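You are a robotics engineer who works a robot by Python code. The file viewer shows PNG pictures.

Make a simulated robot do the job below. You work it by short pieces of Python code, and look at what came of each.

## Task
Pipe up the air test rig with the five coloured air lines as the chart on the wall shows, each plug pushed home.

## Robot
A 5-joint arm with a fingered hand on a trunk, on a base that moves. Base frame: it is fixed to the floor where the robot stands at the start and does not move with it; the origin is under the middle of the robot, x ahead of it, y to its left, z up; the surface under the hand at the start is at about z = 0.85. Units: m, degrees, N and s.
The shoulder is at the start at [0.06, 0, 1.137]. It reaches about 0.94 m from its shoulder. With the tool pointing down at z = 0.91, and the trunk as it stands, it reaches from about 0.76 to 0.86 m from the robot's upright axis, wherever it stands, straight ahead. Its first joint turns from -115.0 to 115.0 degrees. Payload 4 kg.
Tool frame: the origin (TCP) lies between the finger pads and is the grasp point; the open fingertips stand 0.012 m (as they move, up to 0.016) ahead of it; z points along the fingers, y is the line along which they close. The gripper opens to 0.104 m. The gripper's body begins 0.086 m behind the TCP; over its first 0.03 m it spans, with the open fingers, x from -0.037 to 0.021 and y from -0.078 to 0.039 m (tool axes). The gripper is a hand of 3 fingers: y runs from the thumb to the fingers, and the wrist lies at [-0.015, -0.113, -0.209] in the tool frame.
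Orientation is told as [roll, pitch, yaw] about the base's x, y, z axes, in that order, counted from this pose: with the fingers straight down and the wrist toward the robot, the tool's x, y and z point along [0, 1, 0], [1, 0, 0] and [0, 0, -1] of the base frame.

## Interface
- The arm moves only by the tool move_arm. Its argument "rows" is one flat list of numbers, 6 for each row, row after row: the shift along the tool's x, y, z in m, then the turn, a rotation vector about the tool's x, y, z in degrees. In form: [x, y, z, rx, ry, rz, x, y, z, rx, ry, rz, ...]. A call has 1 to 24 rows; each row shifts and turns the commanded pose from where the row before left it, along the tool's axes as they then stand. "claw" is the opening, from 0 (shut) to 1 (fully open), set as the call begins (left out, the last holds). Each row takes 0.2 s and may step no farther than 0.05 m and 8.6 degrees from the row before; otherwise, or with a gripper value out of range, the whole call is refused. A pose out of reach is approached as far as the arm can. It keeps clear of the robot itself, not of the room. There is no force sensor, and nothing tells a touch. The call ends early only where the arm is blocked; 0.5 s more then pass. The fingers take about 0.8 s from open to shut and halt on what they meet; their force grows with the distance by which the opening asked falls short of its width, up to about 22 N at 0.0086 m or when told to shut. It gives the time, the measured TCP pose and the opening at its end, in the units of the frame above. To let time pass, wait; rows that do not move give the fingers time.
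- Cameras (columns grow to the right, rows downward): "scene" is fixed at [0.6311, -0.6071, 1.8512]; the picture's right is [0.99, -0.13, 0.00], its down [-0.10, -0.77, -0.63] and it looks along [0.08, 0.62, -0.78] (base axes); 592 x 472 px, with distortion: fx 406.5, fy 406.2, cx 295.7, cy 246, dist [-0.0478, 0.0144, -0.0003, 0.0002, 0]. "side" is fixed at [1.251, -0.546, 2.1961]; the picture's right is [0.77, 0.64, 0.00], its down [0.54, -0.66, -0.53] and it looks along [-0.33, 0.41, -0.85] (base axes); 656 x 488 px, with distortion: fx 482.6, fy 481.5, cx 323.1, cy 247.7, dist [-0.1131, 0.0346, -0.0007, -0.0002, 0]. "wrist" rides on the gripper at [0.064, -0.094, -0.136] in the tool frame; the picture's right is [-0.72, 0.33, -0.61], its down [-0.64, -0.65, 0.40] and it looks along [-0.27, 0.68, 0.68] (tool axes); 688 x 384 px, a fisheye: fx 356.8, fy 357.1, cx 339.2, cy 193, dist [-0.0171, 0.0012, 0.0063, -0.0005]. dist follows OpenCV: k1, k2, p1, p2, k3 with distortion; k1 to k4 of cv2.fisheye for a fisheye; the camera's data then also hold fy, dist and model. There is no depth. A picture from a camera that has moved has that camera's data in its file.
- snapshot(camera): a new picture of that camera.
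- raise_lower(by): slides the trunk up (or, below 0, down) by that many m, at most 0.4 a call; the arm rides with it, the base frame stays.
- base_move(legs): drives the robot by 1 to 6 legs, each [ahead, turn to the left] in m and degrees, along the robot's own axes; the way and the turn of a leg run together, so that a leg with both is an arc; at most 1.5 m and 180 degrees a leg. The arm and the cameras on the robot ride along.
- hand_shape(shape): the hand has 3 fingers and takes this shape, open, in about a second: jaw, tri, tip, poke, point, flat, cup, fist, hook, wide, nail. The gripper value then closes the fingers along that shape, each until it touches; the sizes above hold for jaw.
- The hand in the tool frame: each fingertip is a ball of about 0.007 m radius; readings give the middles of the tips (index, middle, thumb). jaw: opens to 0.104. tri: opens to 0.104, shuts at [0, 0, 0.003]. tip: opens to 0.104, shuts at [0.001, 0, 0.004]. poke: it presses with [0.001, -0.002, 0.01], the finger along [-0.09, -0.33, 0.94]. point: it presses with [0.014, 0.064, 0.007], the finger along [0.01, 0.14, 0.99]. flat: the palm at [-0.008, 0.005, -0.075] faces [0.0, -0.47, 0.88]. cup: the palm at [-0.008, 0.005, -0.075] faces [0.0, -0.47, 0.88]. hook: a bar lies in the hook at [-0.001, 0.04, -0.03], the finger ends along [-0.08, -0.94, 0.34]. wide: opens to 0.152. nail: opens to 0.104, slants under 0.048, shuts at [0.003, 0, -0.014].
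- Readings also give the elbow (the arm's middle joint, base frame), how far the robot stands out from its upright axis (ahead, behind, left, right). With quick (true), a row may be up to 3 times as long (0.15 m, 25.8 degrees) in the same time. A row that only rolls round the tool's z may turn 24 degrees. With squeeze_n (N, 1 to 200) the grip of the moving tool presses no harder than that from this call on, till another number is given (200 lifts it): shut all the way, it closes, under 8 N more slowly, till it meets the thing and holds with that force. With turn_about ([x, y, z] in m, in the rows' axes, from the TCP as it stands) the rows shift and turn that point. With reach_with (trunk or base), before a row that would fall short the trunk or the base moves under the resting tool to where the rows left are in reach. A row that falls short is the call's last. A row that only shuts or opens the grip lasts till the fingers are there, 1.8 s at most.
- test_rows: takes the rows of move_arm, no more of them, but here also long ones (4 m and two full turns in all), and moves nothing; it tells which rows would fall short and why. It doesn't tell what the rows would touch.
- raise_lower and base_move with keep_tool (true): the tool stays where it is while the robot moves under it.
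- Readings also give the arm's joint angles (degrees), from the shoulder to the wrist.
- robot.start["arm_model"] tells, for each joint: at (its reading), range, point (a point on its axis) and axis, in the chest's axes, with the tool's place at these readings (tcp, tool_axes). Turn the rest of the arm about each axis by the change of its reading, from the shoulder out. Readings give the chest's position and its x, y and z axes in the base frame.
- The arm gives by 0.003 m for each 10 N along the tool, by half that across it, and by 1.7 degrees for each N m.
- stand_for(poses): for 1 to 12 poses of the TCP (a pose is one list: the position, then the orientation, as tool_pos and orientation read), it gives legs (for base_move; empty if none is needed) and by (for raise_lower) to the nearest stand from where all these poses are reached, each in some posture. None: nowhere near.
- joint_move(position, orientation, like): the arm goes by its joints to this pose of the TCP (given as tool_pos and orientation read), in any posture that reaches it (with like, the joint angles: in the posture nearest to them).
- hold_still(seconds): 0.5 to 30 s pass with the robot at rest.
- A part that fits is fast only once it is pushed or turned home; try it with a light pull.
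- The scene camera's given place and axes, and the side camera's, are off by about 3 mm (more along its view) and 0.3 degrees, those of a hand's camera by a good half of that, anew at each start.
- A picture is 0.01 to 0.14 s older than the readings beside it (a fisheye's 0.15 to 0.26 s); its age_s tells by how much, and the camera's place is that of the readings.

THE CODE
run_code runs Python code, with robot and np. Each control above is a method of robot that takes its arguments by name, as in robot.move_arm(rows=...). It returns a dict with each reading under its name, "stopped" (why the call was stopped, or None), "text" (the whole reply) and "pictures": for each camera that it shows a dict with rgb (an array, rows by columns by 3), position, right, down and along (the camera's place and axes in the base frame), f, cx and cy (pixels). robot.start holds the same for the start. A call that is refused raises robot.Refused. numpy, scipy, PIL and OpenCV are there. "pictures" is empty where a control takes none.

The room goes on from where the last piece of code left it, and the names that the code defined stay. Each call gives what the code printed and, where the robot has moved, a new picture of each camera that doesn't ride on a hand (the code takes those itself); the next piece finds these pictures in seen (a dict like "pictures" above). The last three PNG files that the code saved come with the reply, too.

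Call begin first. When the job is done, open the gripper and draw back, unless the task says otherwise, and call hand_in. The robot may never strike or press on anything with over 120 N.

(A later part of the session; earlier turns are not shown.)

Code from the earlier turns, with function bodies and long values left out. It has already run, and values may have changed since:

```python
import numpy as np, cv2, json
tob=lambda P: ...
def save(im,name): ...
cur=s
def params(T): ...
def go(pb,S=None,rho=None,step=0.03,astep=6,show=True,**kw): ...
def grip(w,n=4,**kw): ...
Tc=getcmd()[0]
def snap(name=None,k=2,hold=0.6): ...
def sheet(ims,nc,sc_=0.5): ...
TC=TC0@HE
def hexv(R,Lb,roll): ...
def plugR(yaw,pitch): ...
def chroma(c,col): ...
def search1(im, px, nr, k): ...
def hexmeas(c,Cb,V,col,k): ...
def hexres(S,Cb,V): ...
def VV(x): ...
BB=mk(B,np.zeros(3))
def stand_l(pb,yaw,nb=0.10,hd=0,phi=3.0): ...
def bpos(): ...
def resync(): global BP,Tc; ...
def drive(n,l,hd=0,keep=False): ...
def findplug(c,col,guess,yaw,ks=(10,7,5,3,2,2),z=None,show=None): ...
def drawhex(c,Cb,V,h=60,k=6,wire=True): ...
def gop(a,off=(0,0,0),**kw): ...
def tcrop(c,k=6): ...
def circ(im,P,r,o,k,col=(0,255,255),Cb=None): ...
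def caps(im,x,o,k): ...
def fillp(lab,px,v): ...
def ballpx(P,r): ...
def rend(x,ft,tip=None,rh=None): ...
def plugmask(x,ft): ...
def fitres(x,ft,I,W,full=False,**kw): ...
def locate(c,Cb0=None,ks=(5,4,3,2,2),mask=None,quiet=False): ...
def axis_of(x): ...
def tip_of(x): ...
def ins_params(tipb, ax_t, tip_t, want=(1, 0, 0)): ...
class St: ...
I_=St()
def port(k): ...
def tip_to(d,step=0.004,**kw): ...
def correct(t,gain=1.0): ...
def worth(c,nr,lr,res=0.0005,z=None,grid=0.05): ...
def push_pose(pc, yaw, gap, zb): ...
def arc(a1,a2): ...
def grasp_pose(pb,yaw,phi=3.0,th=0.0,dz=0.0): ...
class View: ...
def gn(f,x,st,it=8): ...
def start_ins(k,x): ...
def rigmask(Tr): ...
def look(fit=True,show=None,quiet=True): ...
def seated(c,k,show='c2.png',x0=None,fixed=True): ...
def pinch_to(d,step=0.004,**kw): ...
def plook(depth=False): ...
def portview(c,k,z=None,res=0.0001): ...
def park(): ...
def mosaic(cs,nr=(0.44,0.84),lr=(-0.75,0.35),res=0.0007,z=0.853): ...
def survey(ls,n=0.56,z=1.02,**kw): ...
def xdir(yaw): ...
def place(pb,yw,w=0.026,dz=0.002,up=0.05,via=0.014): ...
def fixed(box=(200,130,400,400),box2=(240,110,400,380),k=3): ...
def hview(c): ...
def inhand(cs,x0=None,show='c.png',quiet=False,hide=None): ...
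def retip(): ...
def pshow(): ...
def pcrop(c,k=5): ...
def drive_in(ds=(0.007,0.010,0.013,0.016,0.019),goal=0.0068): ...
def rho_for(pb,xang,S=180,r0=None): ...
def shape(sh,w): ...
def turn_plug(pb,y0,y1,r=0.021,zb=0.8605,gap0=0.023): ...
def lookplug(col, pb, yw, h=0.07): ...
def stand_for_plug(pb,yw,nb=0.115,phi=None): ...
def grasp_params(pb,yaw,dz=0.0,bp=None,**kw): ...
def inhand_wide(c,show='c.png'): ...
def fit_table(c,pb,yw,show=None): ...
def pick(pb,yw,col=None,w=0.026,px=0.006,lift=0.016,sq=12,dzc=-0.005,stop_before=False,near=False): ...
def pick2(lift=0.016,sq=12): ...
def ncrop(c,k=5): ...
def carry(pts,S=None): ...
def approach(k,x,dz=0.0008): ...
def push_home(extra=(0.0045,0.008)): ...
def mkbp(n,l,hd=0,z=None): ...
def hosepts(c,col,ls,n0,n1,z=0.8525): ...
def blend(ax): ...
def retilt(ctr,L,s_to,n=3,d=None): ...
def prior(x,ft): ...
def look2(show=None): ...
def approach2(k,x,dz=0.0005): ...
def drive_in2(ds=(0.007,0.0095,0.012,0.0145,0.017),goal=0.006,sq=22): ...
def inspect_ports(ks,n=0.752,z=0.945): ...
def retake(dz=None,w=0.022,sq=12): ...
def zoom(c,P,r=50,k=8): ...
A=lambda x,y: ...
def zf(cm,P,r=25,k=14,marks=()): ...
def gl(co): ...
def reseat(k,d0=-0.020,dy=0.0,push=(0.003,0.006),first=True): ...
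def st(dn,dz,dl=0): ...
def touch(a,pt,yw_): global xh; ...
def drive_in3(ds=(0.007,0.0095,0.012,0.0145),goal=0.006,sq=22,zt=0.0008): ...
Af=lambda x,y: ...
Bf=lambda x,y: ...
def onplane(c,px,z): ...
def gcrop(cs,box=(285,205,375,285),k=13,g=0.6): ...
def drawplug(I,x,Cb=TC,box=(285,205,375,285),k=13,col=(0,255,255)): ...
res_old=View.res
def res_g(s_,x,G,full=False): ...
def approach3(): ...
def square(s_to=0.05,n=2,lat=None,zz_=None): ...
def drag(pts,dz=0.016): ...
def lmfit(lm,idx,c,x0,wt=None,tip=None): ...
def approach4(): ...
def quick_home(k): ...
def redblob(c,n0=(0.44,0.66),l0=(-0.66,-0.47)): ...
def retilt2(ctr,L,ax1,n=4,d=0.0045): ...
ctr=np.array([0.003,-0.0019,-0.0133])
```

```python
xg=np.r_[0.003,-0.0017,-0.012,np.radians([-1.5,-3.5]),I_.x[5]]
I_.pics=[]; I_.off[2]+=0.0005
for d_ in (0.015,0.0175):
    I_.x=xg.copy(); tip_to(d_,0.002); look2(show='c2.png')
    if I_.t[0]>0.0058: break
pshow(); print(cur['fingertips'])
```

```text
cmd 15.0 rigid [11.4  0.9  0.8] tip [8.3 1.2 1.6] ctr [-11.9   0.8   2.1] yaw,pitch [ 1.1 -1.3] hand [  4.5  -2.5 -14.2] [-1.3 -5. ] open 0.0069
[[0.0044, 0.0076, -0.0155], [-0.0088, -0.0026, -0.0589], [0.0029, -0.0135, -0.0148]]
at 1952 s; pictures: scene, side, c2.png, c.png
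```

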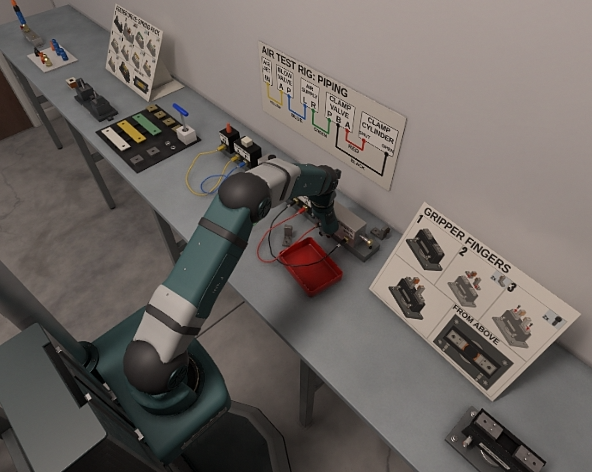

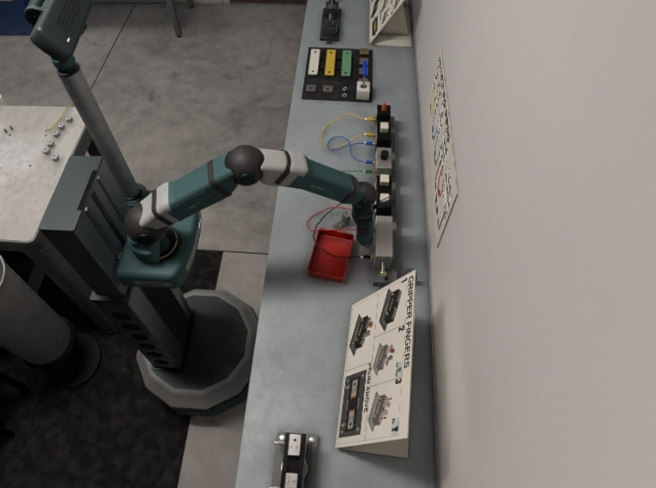

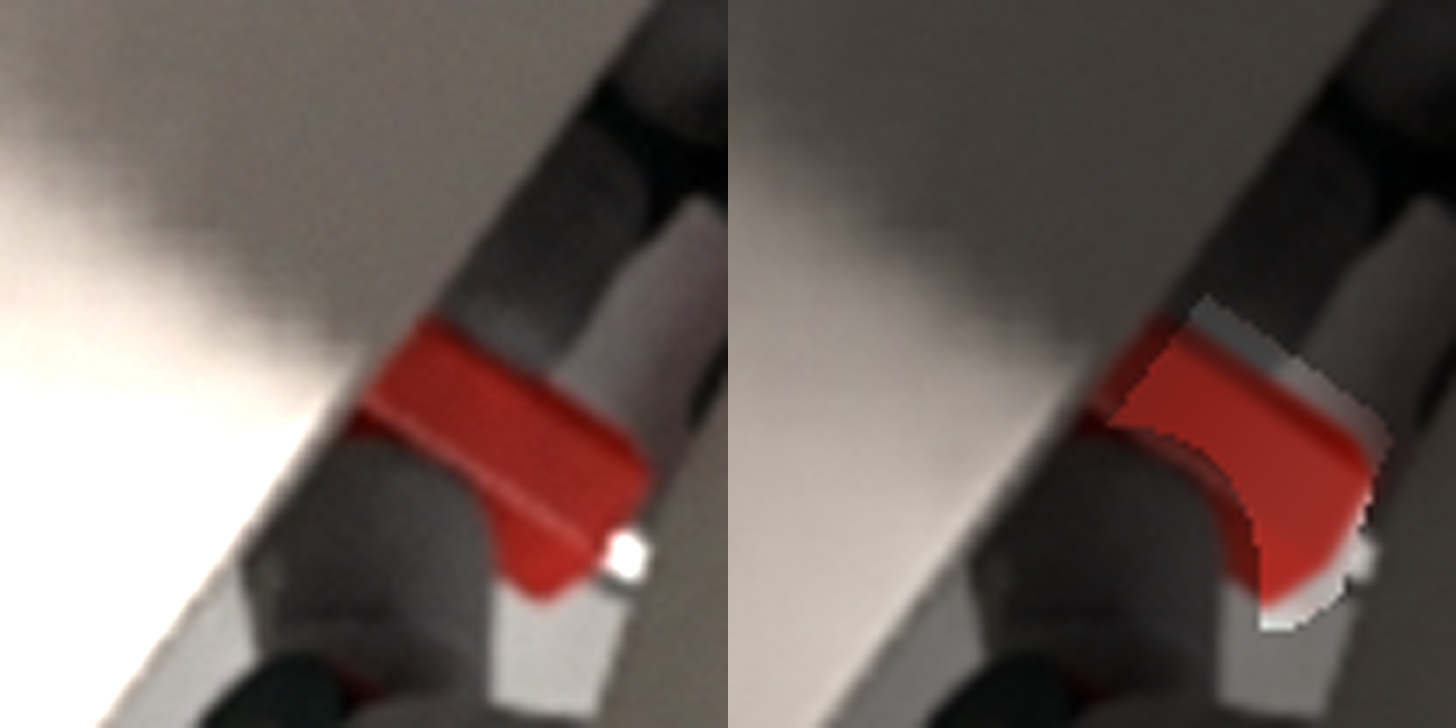

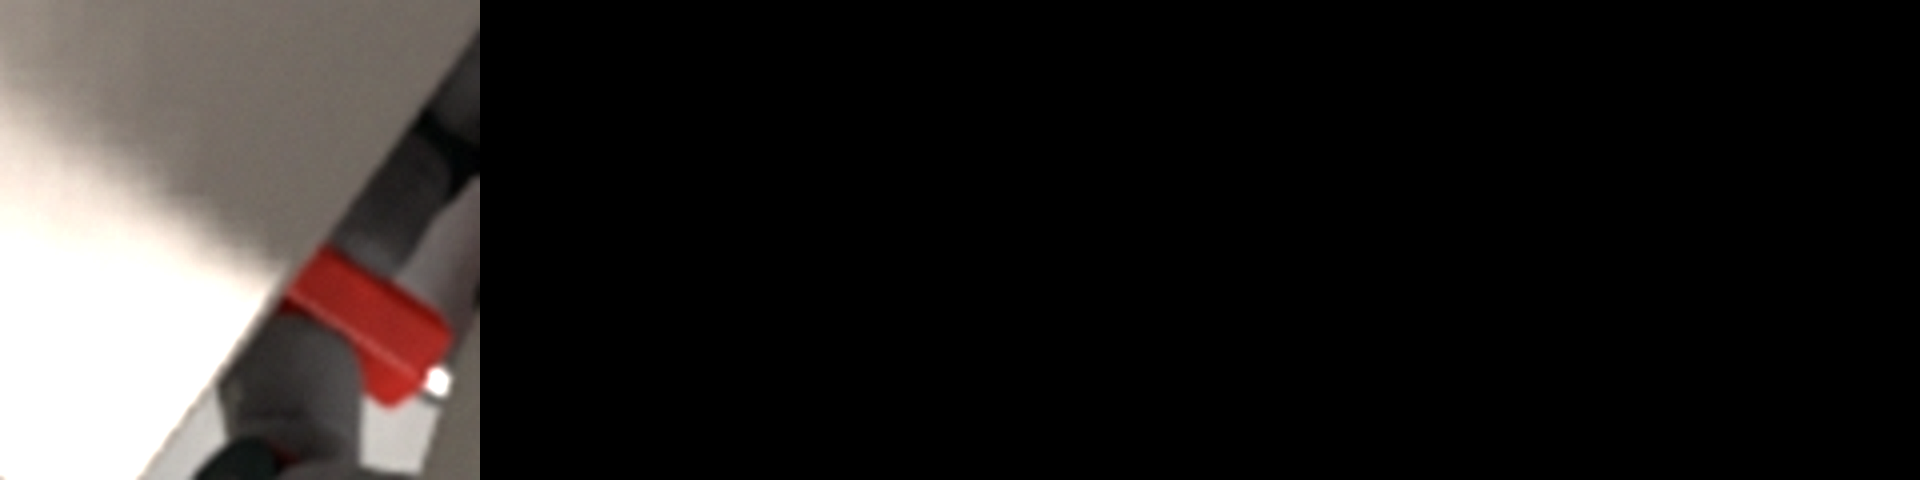

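```python
print(I_.off); View.res=res_old; I_.off[1]=0.0006; I_.off[2]=-0.0002; push_home()
```

```text
[0.001  0.0001 0.0003]
open 0.0214 [[0.0027, 0.0181, -0.0141], [-0.0092, -0.004, -0.0476], [0.0034, -0.019, -0.0152]]
cmd -36.8 pinch-port [-37.3  -1.2   2.3] open 0.0214 ft [  2.7  18.1 -14.1   3.4 -19.  -15.2]
SHUT depth [6.3 0.1 0. ] [ 1.4  1.2 19. ] [np.float64(6.2), np.float64(6.2), np.float64(6.2), np.float64(6.3)]
cmd -31.8 pinch-port [-30.8   0.9  -0.2] open 0.0214 ft [  2.7  18.1 -14.1   3.4 -19.  -15.2]
open 0.0006 [[0.0039, 0.0042, -0.0146], [-0.0092, -0.0028, -0.0578], [0.0026, -0.0094, -0.015]]
cmd -27.3 pinch-port [-29.1   0.8  -0.9] open 0.0004 ft [  4.1   5.1 -12.9   1.4 -10.6 -15.3]
SHUT depth [ 7.2  0.4 -0. ] [ 2.7 -0.1 20. ] [np.float64(7.2), np.float64(7.2), np.float64(7.1), np.float64(7.2)]
cmd -23.8 pinch-port [-28.3   0.9  -1.1] open 0.0004 ft [  4.1   5.1 -12.9   1.4 -10.6 -15.3]
SHUT depth [ 7.3  0.4 -0. ] [ 2.8 -0.3 20. ] [np.float64(7.1), np.float64(7.3), np.float64(7.2), np.float64(7.1)]
open 0.0224 [[0.0028, 0.0181, -0.0136], [-0.0081, -0.0043, -0.047], [0.0036, -0.0192, -0.0152]]
SHUT depth [ 7.2  0.5 -0.1] [ 2.9 -0.  19.1] [np.float64(7.1), np.float64(7.2), np.float64(7.1), np.float64(7.2)]
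SHUT depth [6.7 0.2 0. ] [ 2.4  0.3 19.7] [np.float64(6.6), np.float64(6.7), np.float64(6.6), np.float64(6.7)]
at 1970 s; pictures: scene, side, c2.png, c.png
```

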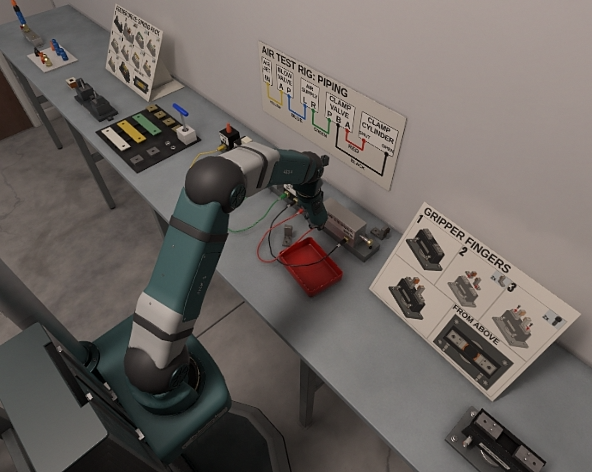

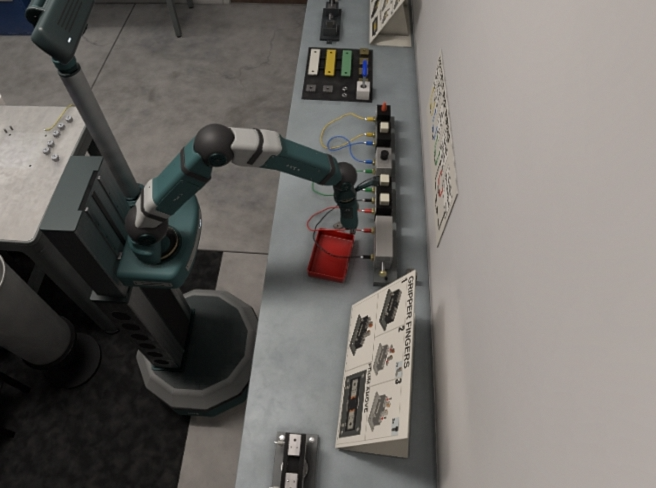

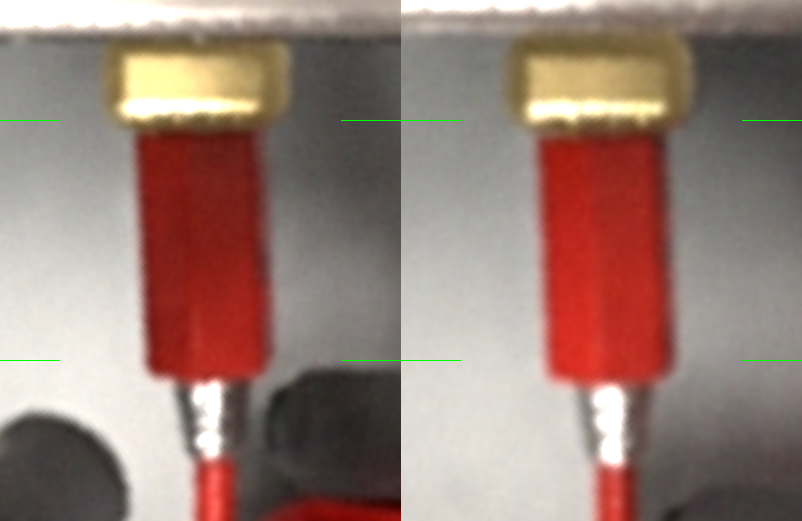

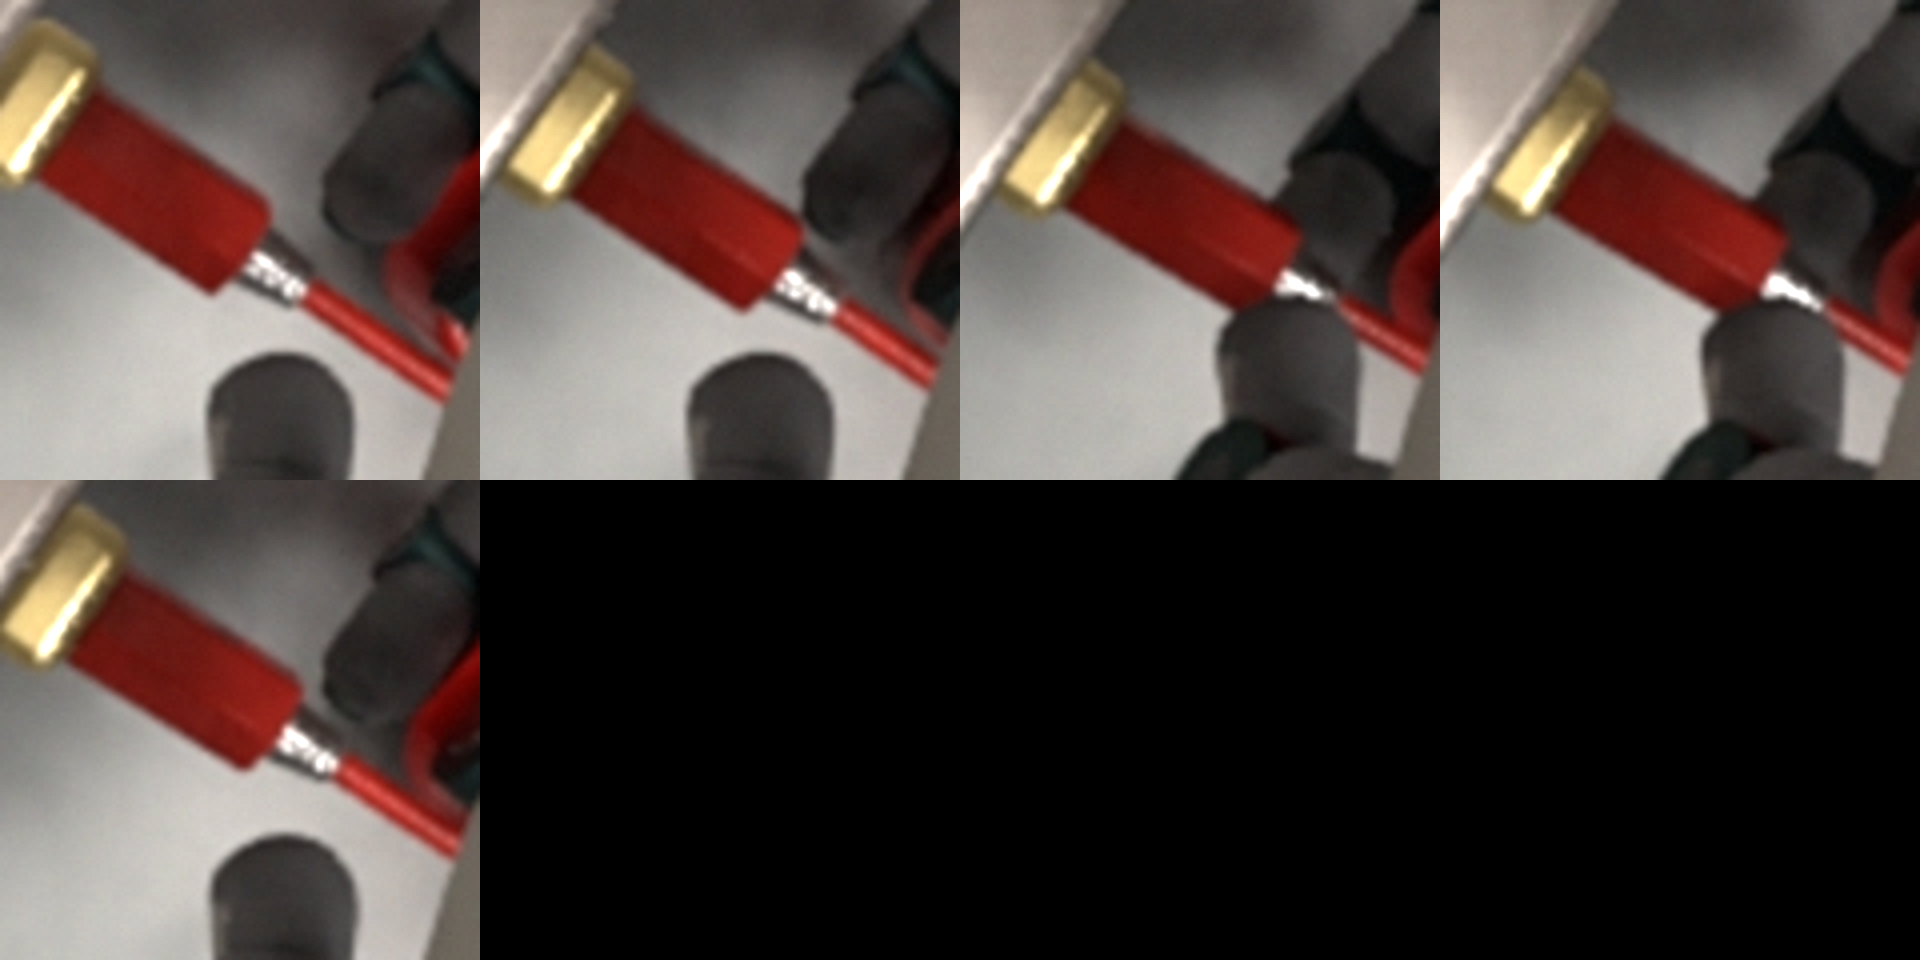

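```python
reseat('SHUT',d0=-0.021,dy=0.0006,push=(0.003,0.0065))
```

```text
open 0.0229 [[0.0029, 0.019, -0.014], [-0.0081, -0.0043, -0.047], [0.0036, -0.0192, -0.0152]]
cmd -25.0 pinch-port [-25.9  -1.8   1.6] open 0.0229 ft [  2.9  19.  -14.    3.6 -19.2 -15.2]
SHUT depth [ 7.2  0.5 -0. ] [ 3.   1.  18.7] [np.float64(7.1), np.float64(7.2), np.float64(7.2), np.float64(7.4)]
cmd -21.0 pinch-port [-22.1   0.6   0.1] open 0.0229 ft [  2.9  19.  -14.    3.6 -19.2 -15.2]
open 0.0066 [[0.0058, 0.0091, -0.0146], [-0.0082, -0.0027, -0.0573], [0.0032, -0.0129, -0.0155]]
cmd -21.0 pinch-port [-22.7   0.8  -0.2] open 0.0066 ft [  5.8   9.1 -14.6   3.2 -12.9 -15.5]
SHUT depth [ 7.   0.3 -0. ] [ 1.8  0.7 21.6] [np.float64(7.3), np.float64(7.0), np.float64(6.9), np.float64(6.9)]
cmd -18.0 pinch-port [-20.9   0.7  -0.5] open 0.0065 ft [  5.8   9.1 -14.6   2.2 -13.4 -15.7]
SHUT depth [7.2 0.3 0. ] [ 1.4 -1.6 21.8] [np.float64(7.6), np.float64(7.1), np.float64(7.2), np.float64(7.2)]
cmd -14.5 pinch-port [-18.2   1.3  -0.9] open 0.0066 ft [  5.8   9.1 -14.6   2.2 -13.4 -15.7]
SHUT depth [ 7.4  0.3 -0.1] [ 1.6  0.4 19.5] [np.float64(7.3), np.float64(7.1), np.float64(7.4), np.float64(7.4)]
open 0.0234 [[0.0029, 0.0178, -0.0141], [-0.0091, -0.0041, -0.0483], [0.003, -0.019, -0.015]]
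SHUT depth [ 7.1  0.4 -0. ] [ 1.9 -0.5 18.9] [np.float64(7.2), np.float64(7.2), np.float64(7.2), np.float64(7.1)]
SHUT depth [ 6.6  0.2 -0.1] [ 1.7 -0.1 19.1] [np.float64(6.7), np.float64(6.6), np.float64(6.6), np.float64(6.7)]
at 1988 s; pictures: scene, side, c2.png, c.png
```

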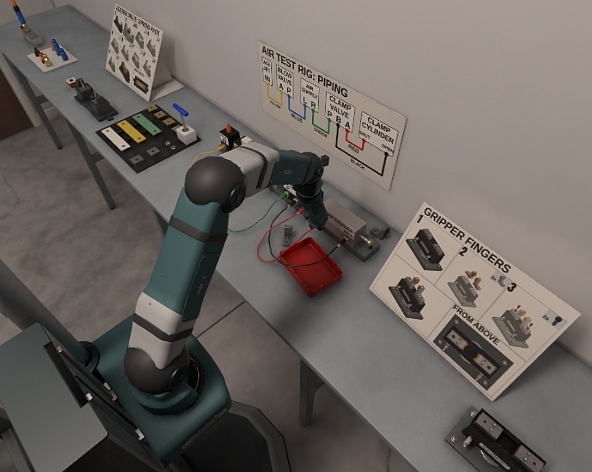

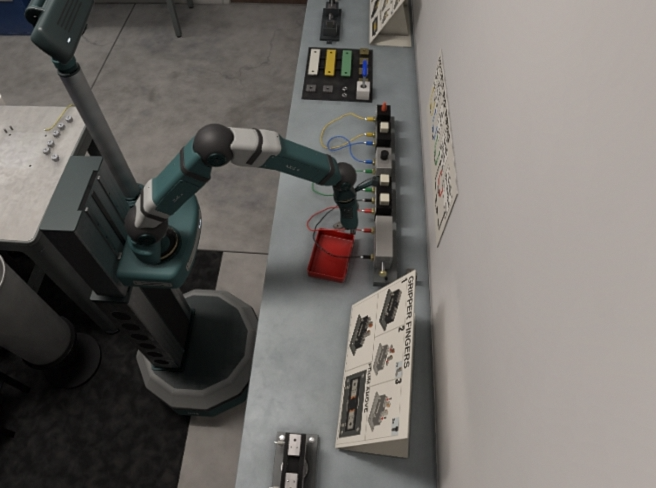

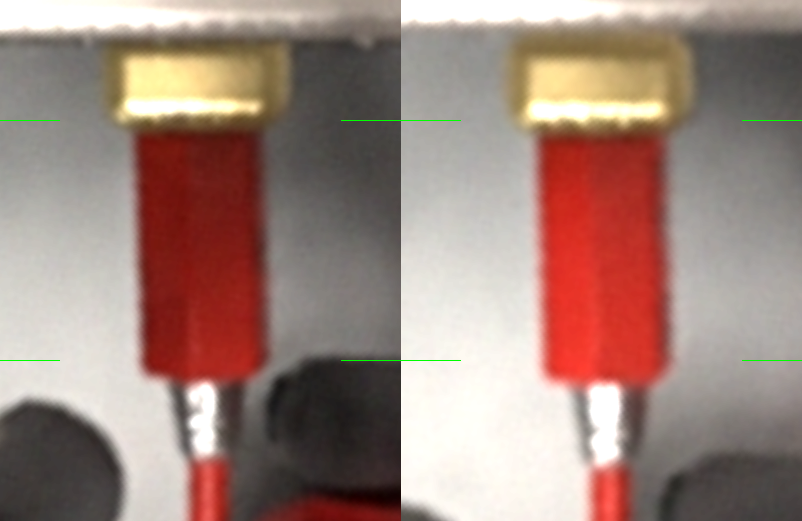

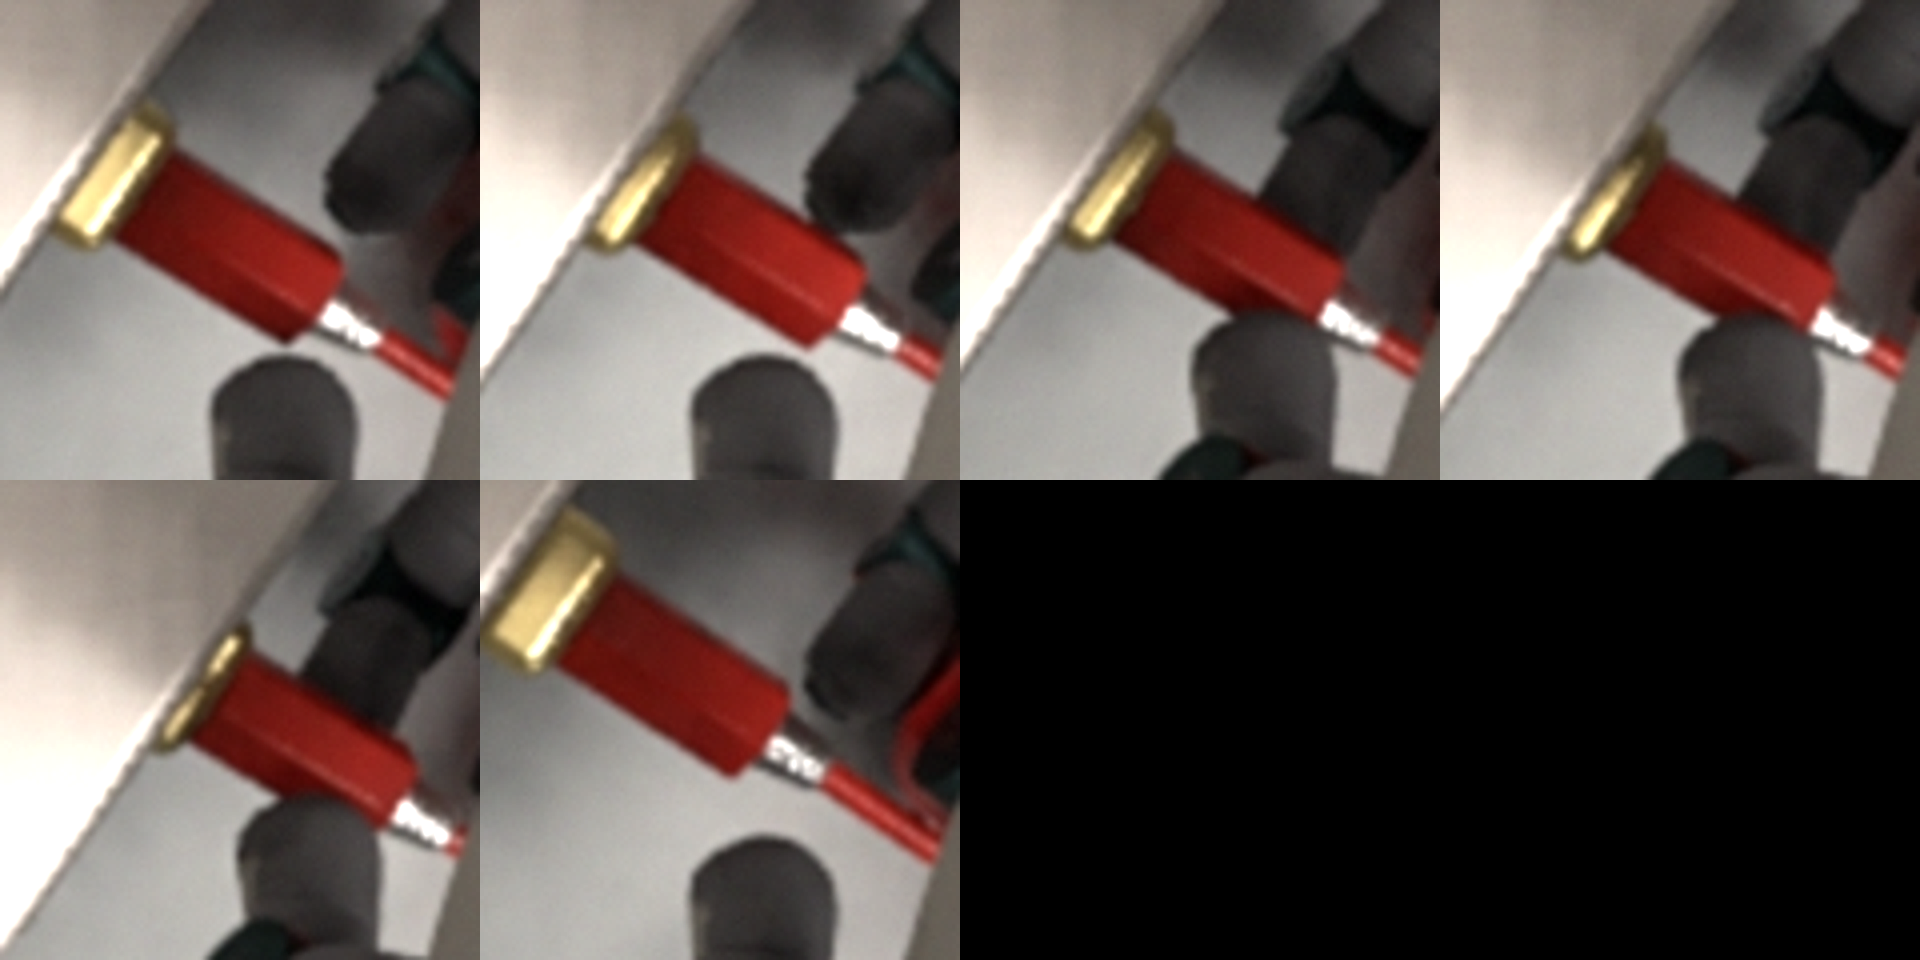

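```python
def insp(ks,n=0.750,z=0.95):
    cs=[]
    for k in ks:
        p=[n,port(k)[1]-0.004,z]; go(p,174,rho_for(p,0,174,params(Tc)[2]),show=False); c=snap(); cs.append(c)
    ims=[]
    for k,c in zip(ks,cs):
        locate(c,quiet=True); seated(c,k,show=None); im=portview(c,k).copy(); cv2.putText(im,k,(5,510),0,0.9,(0,255,255),2); ims.append(im); FIN[k]=c
    save(np.hstack(ims),'c2.png'); return cs
FIN={}
cs=insp(['OPEN','SHUT','cA','cB']); save(sheet([c['rgb'] for c in cs],2,1.0),'w.png')
```

```text
OPEN depth [7.  0.1 0. ] [-1.6 -0.2 46. ] [np.float64(6.9), np.float64(7.0), np.float64(7.0), np.float64(7.0)]
SHUT depth [7.6 0.4 0. ] [ 1.9 -0.5 21. ] [np.float64(7.6), np.float64(7.6), np.float64(7.6), np.float64(7.6)]
cA depth [ 7.2 -0.1  0. ] [-0.6 -0.2 19.6] [np.float64(7.1), np.float64(7.1), np.float64(7.2), np.float64(7.2)]
cB depth [ 7.1 -0.1  0. ] [-0.1 -0.8 -0.7] [np.float64(7.1), np.float64(7.2), np.float64(7.1), np.float64(7.2)]
at 1995 s; pictures: scene, side, c2.png, w.png
```

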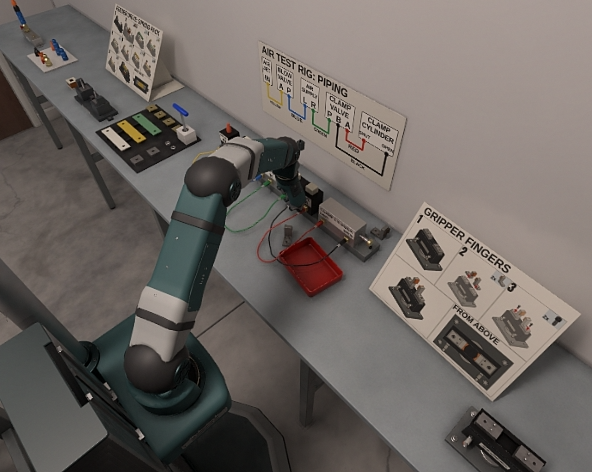

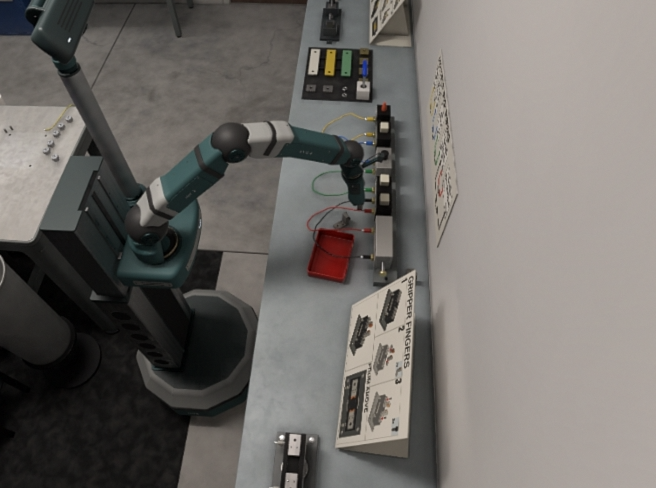

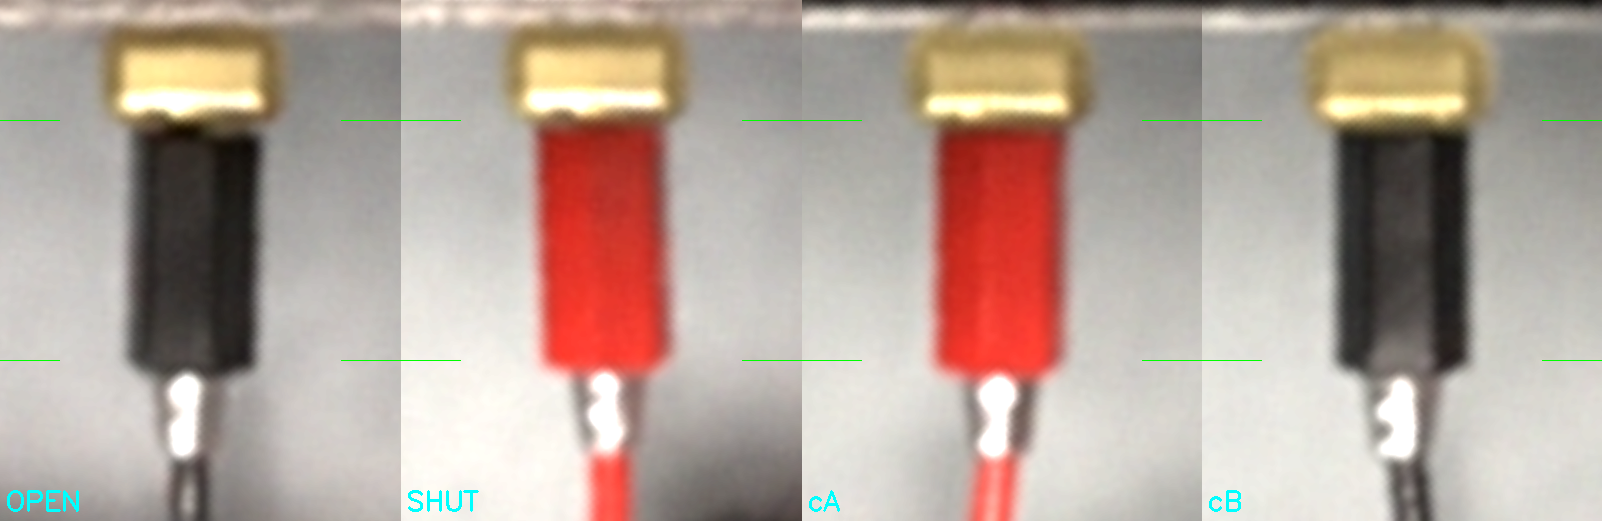

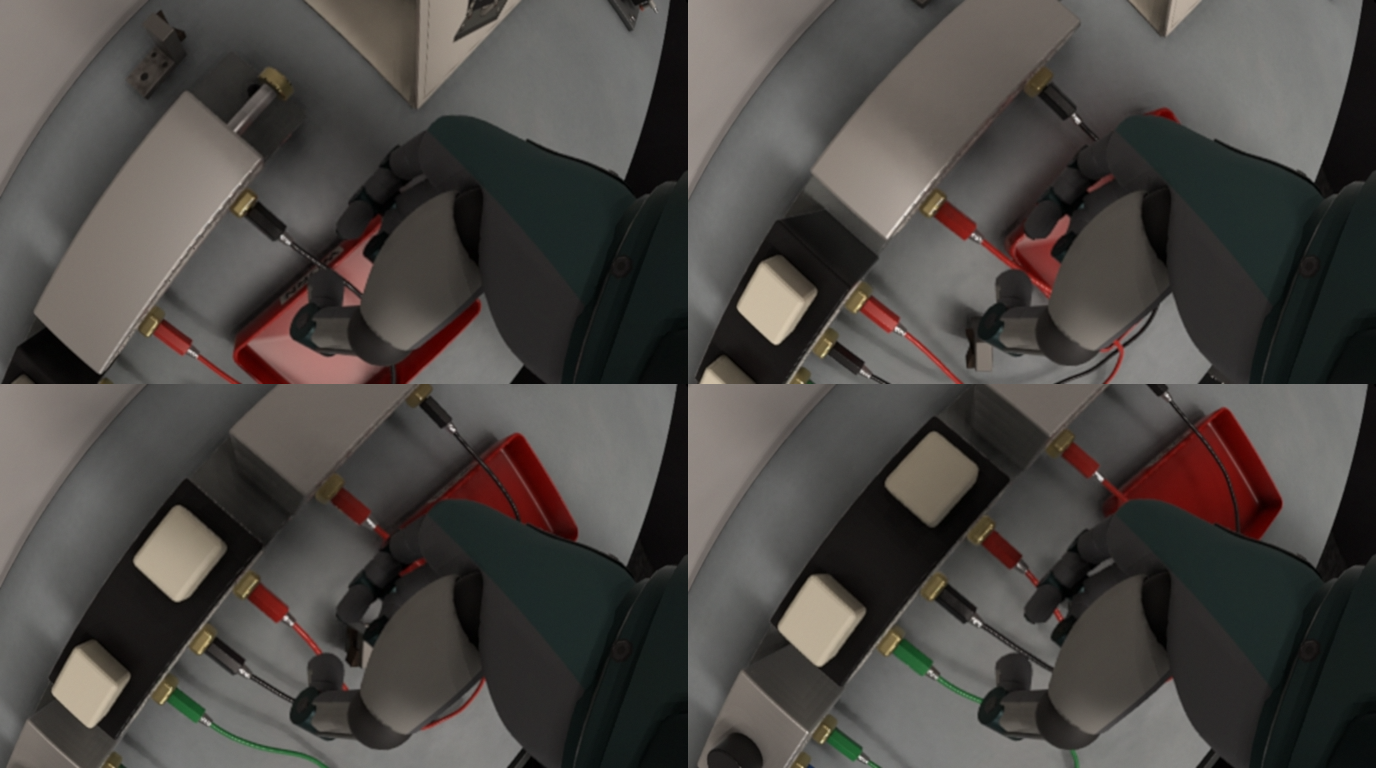

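```python
go([0.66,-0.22,1.03],178,rho_for([0.66,-0.22,1.03],0),show=False)
cs=survey([-0.25,-0.38],n=0.58,z=1.04,lr=(-0.6,-0.05),res=0.0005)
c=cs[0]; c['Cb']=BB@c['Tm']@TC; locate(c,quiet=True); save(zoom(c,[0.69,-0.25,0.857],r=40,k=9),'c.png'); cBR2=c
park(); drive(0.11,0.03)
go([0.66,0.2,1.05],174,rho_for([0.66,0.2,1.05],0,174),show=False)
cs=insp(['IN','bA','bP','L','R','cP'])
```

```text
t 2016.3 tcp(b) [0.5586 0.0132 1.1183] ori [-0.5, 21.9, 31.3] q [  4.   -2.  118.1  48.8  -0.4] open 0.0227 base(b) [0.1107 0.0229] -0.4 chz 1.1369  
IN depth [7.  0.1 0. ] [-0.9 -0.5 40.3] [np.float64(7.0), np.float64(7.0), np.float64(7.0), np.float64(7.0)]
bA depth [ 7.1 -0.   0. ] [-1.  -1.1 -1.2] [np.float64(7.1), np.float64(7.1), np.float64(7.1), np.float64(7.1)]
bP depth [7.5 0.  0. ] [  0.2  -0.4 -13.6] [np.float64(7.5), np.float64(7.5), np.float64(7.5), np.float64(7.5)]
L depth [ 7.4  0.  -0. ] [-0.6 -0.4 14. ] [np.float64(7.4), np.float64(7.4), np.float64(7.4), np.float64(7.5)]
R depth [ 7.5 -0.1 -0. ] [ -1.4  -0.1 -14.2] [np.float64(7.6), np.float64(7.5), np.float64(7.5), np.float64(7.5)]
cP depth [ 7.2  0.  -0. ] [ 0.3 -0.4 -2.9] [np.float64(7.2), np.float64(7.2), np.float64(7.2), np.float64(7.2)]
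at 2034 s; pictures: scene, side, m.png, c.png
```

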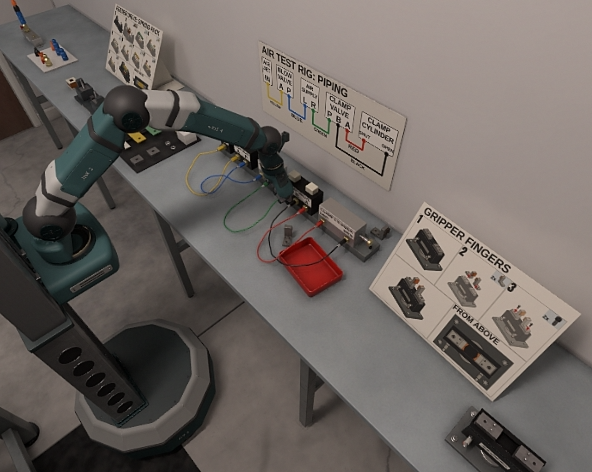

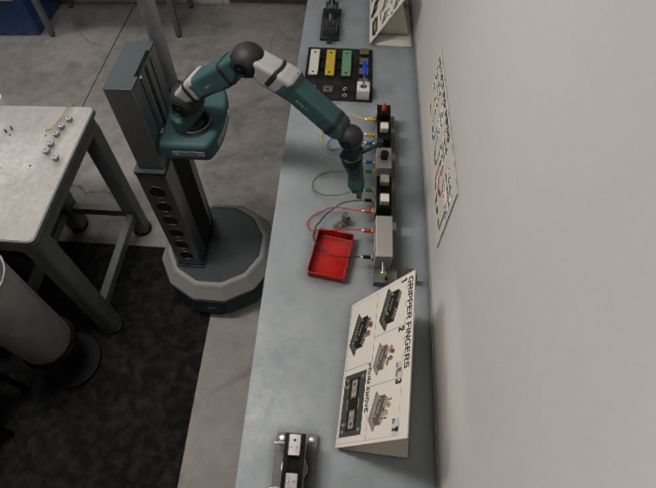

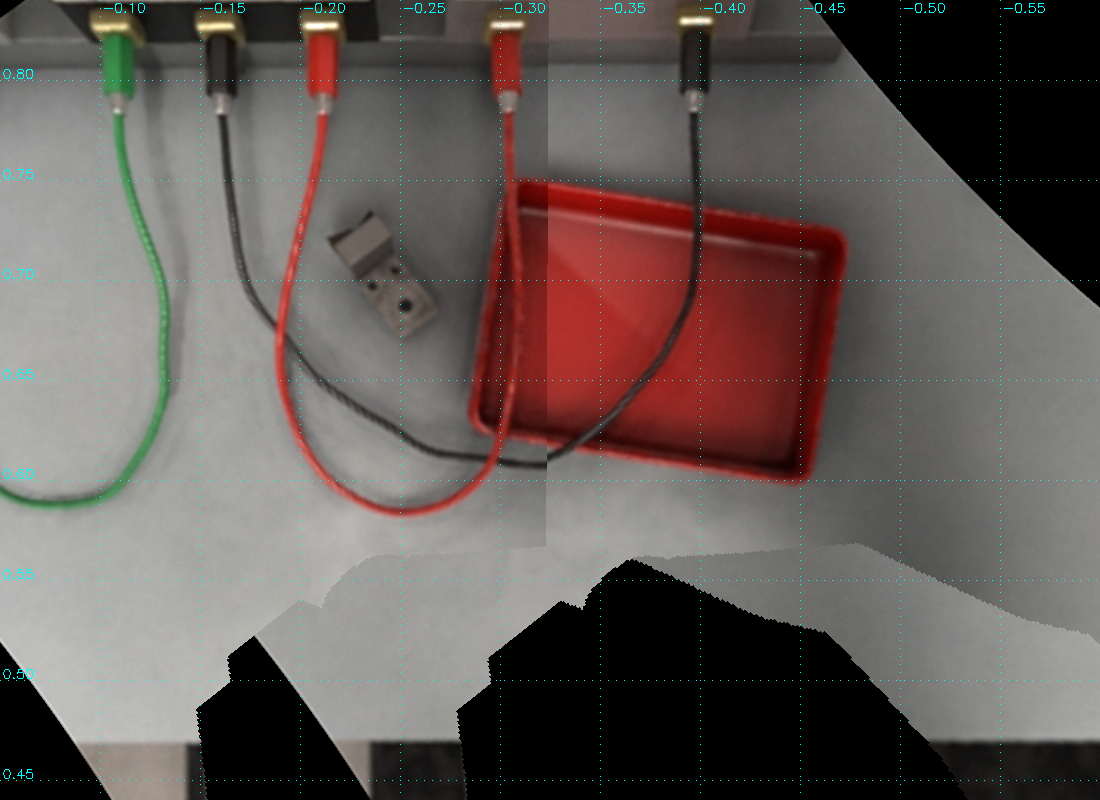

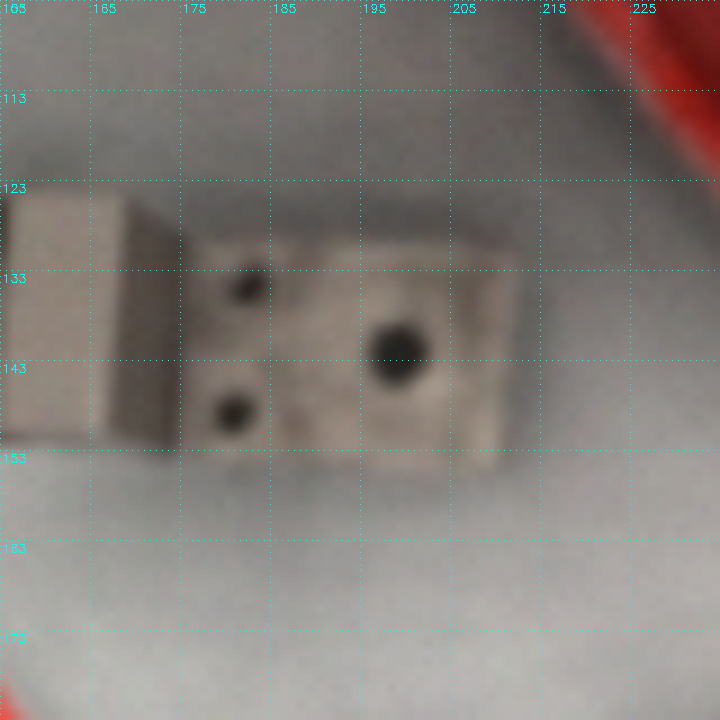

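```python
h_=onplane(cBR2,(198.8,141.8),0.858); print('bracket hole',h_,'moved',np.linalg.norm(h_[:2]-[0.7167,-0.2328]))
ims=[]
for k in ['IN','bA','bP','L','R','cP']:
    im=portview(FIN[k],k).copy(); cv2.putText(im,k,(5,510),0,0.9,(0,255,255),2); ims.append(im[:520,:400])
save(np.vstack([np.hstack(ims[:3]),np.hstack(ims[3:])]),'c2.png')
p,S,rho=params(Tc); go(tob(p)+[-0.05,0,0.08],S,rho,show=False); park(); grip(0.104,n=5,squeeze_n=200)
s0=robot.start['pictures']; a=robot.snapshot(camera='scene')['pictures']['scene']['rgb']; b=robot.snapshot(camera='side')['pictures']['side']['rgb']
up=lambda im:cv2.resize(np.ascontiguousarray(im),None,fx=1.6,fy=1.6,interpolation=cv2.INTER_CUBIC)
save(np.hstack([up(s0['scene']['rgb']),up(a)]),'f.png'); save(np.hstack([cv2.resize(np.ascontiguousarray(x[:,230:480]),None,fx=2.6,fy=2.6,interpolation=cv2.INTER_CUBIC) for x in (s0['side']['rgb'],b)]),'m.png')
```

```text
bracket hole [ 0.6881 -0.2534  0.858 ] moved 0.0352528717769341
open 0.0991 [[0.0006, 0.059, 0.0022], [-0.0085, -0.0033, -0.0467], [0.0003, -0.0589, 0.0023]]
at 2046 s; pictures: scene, side, c2.png, f.png, m.png
```

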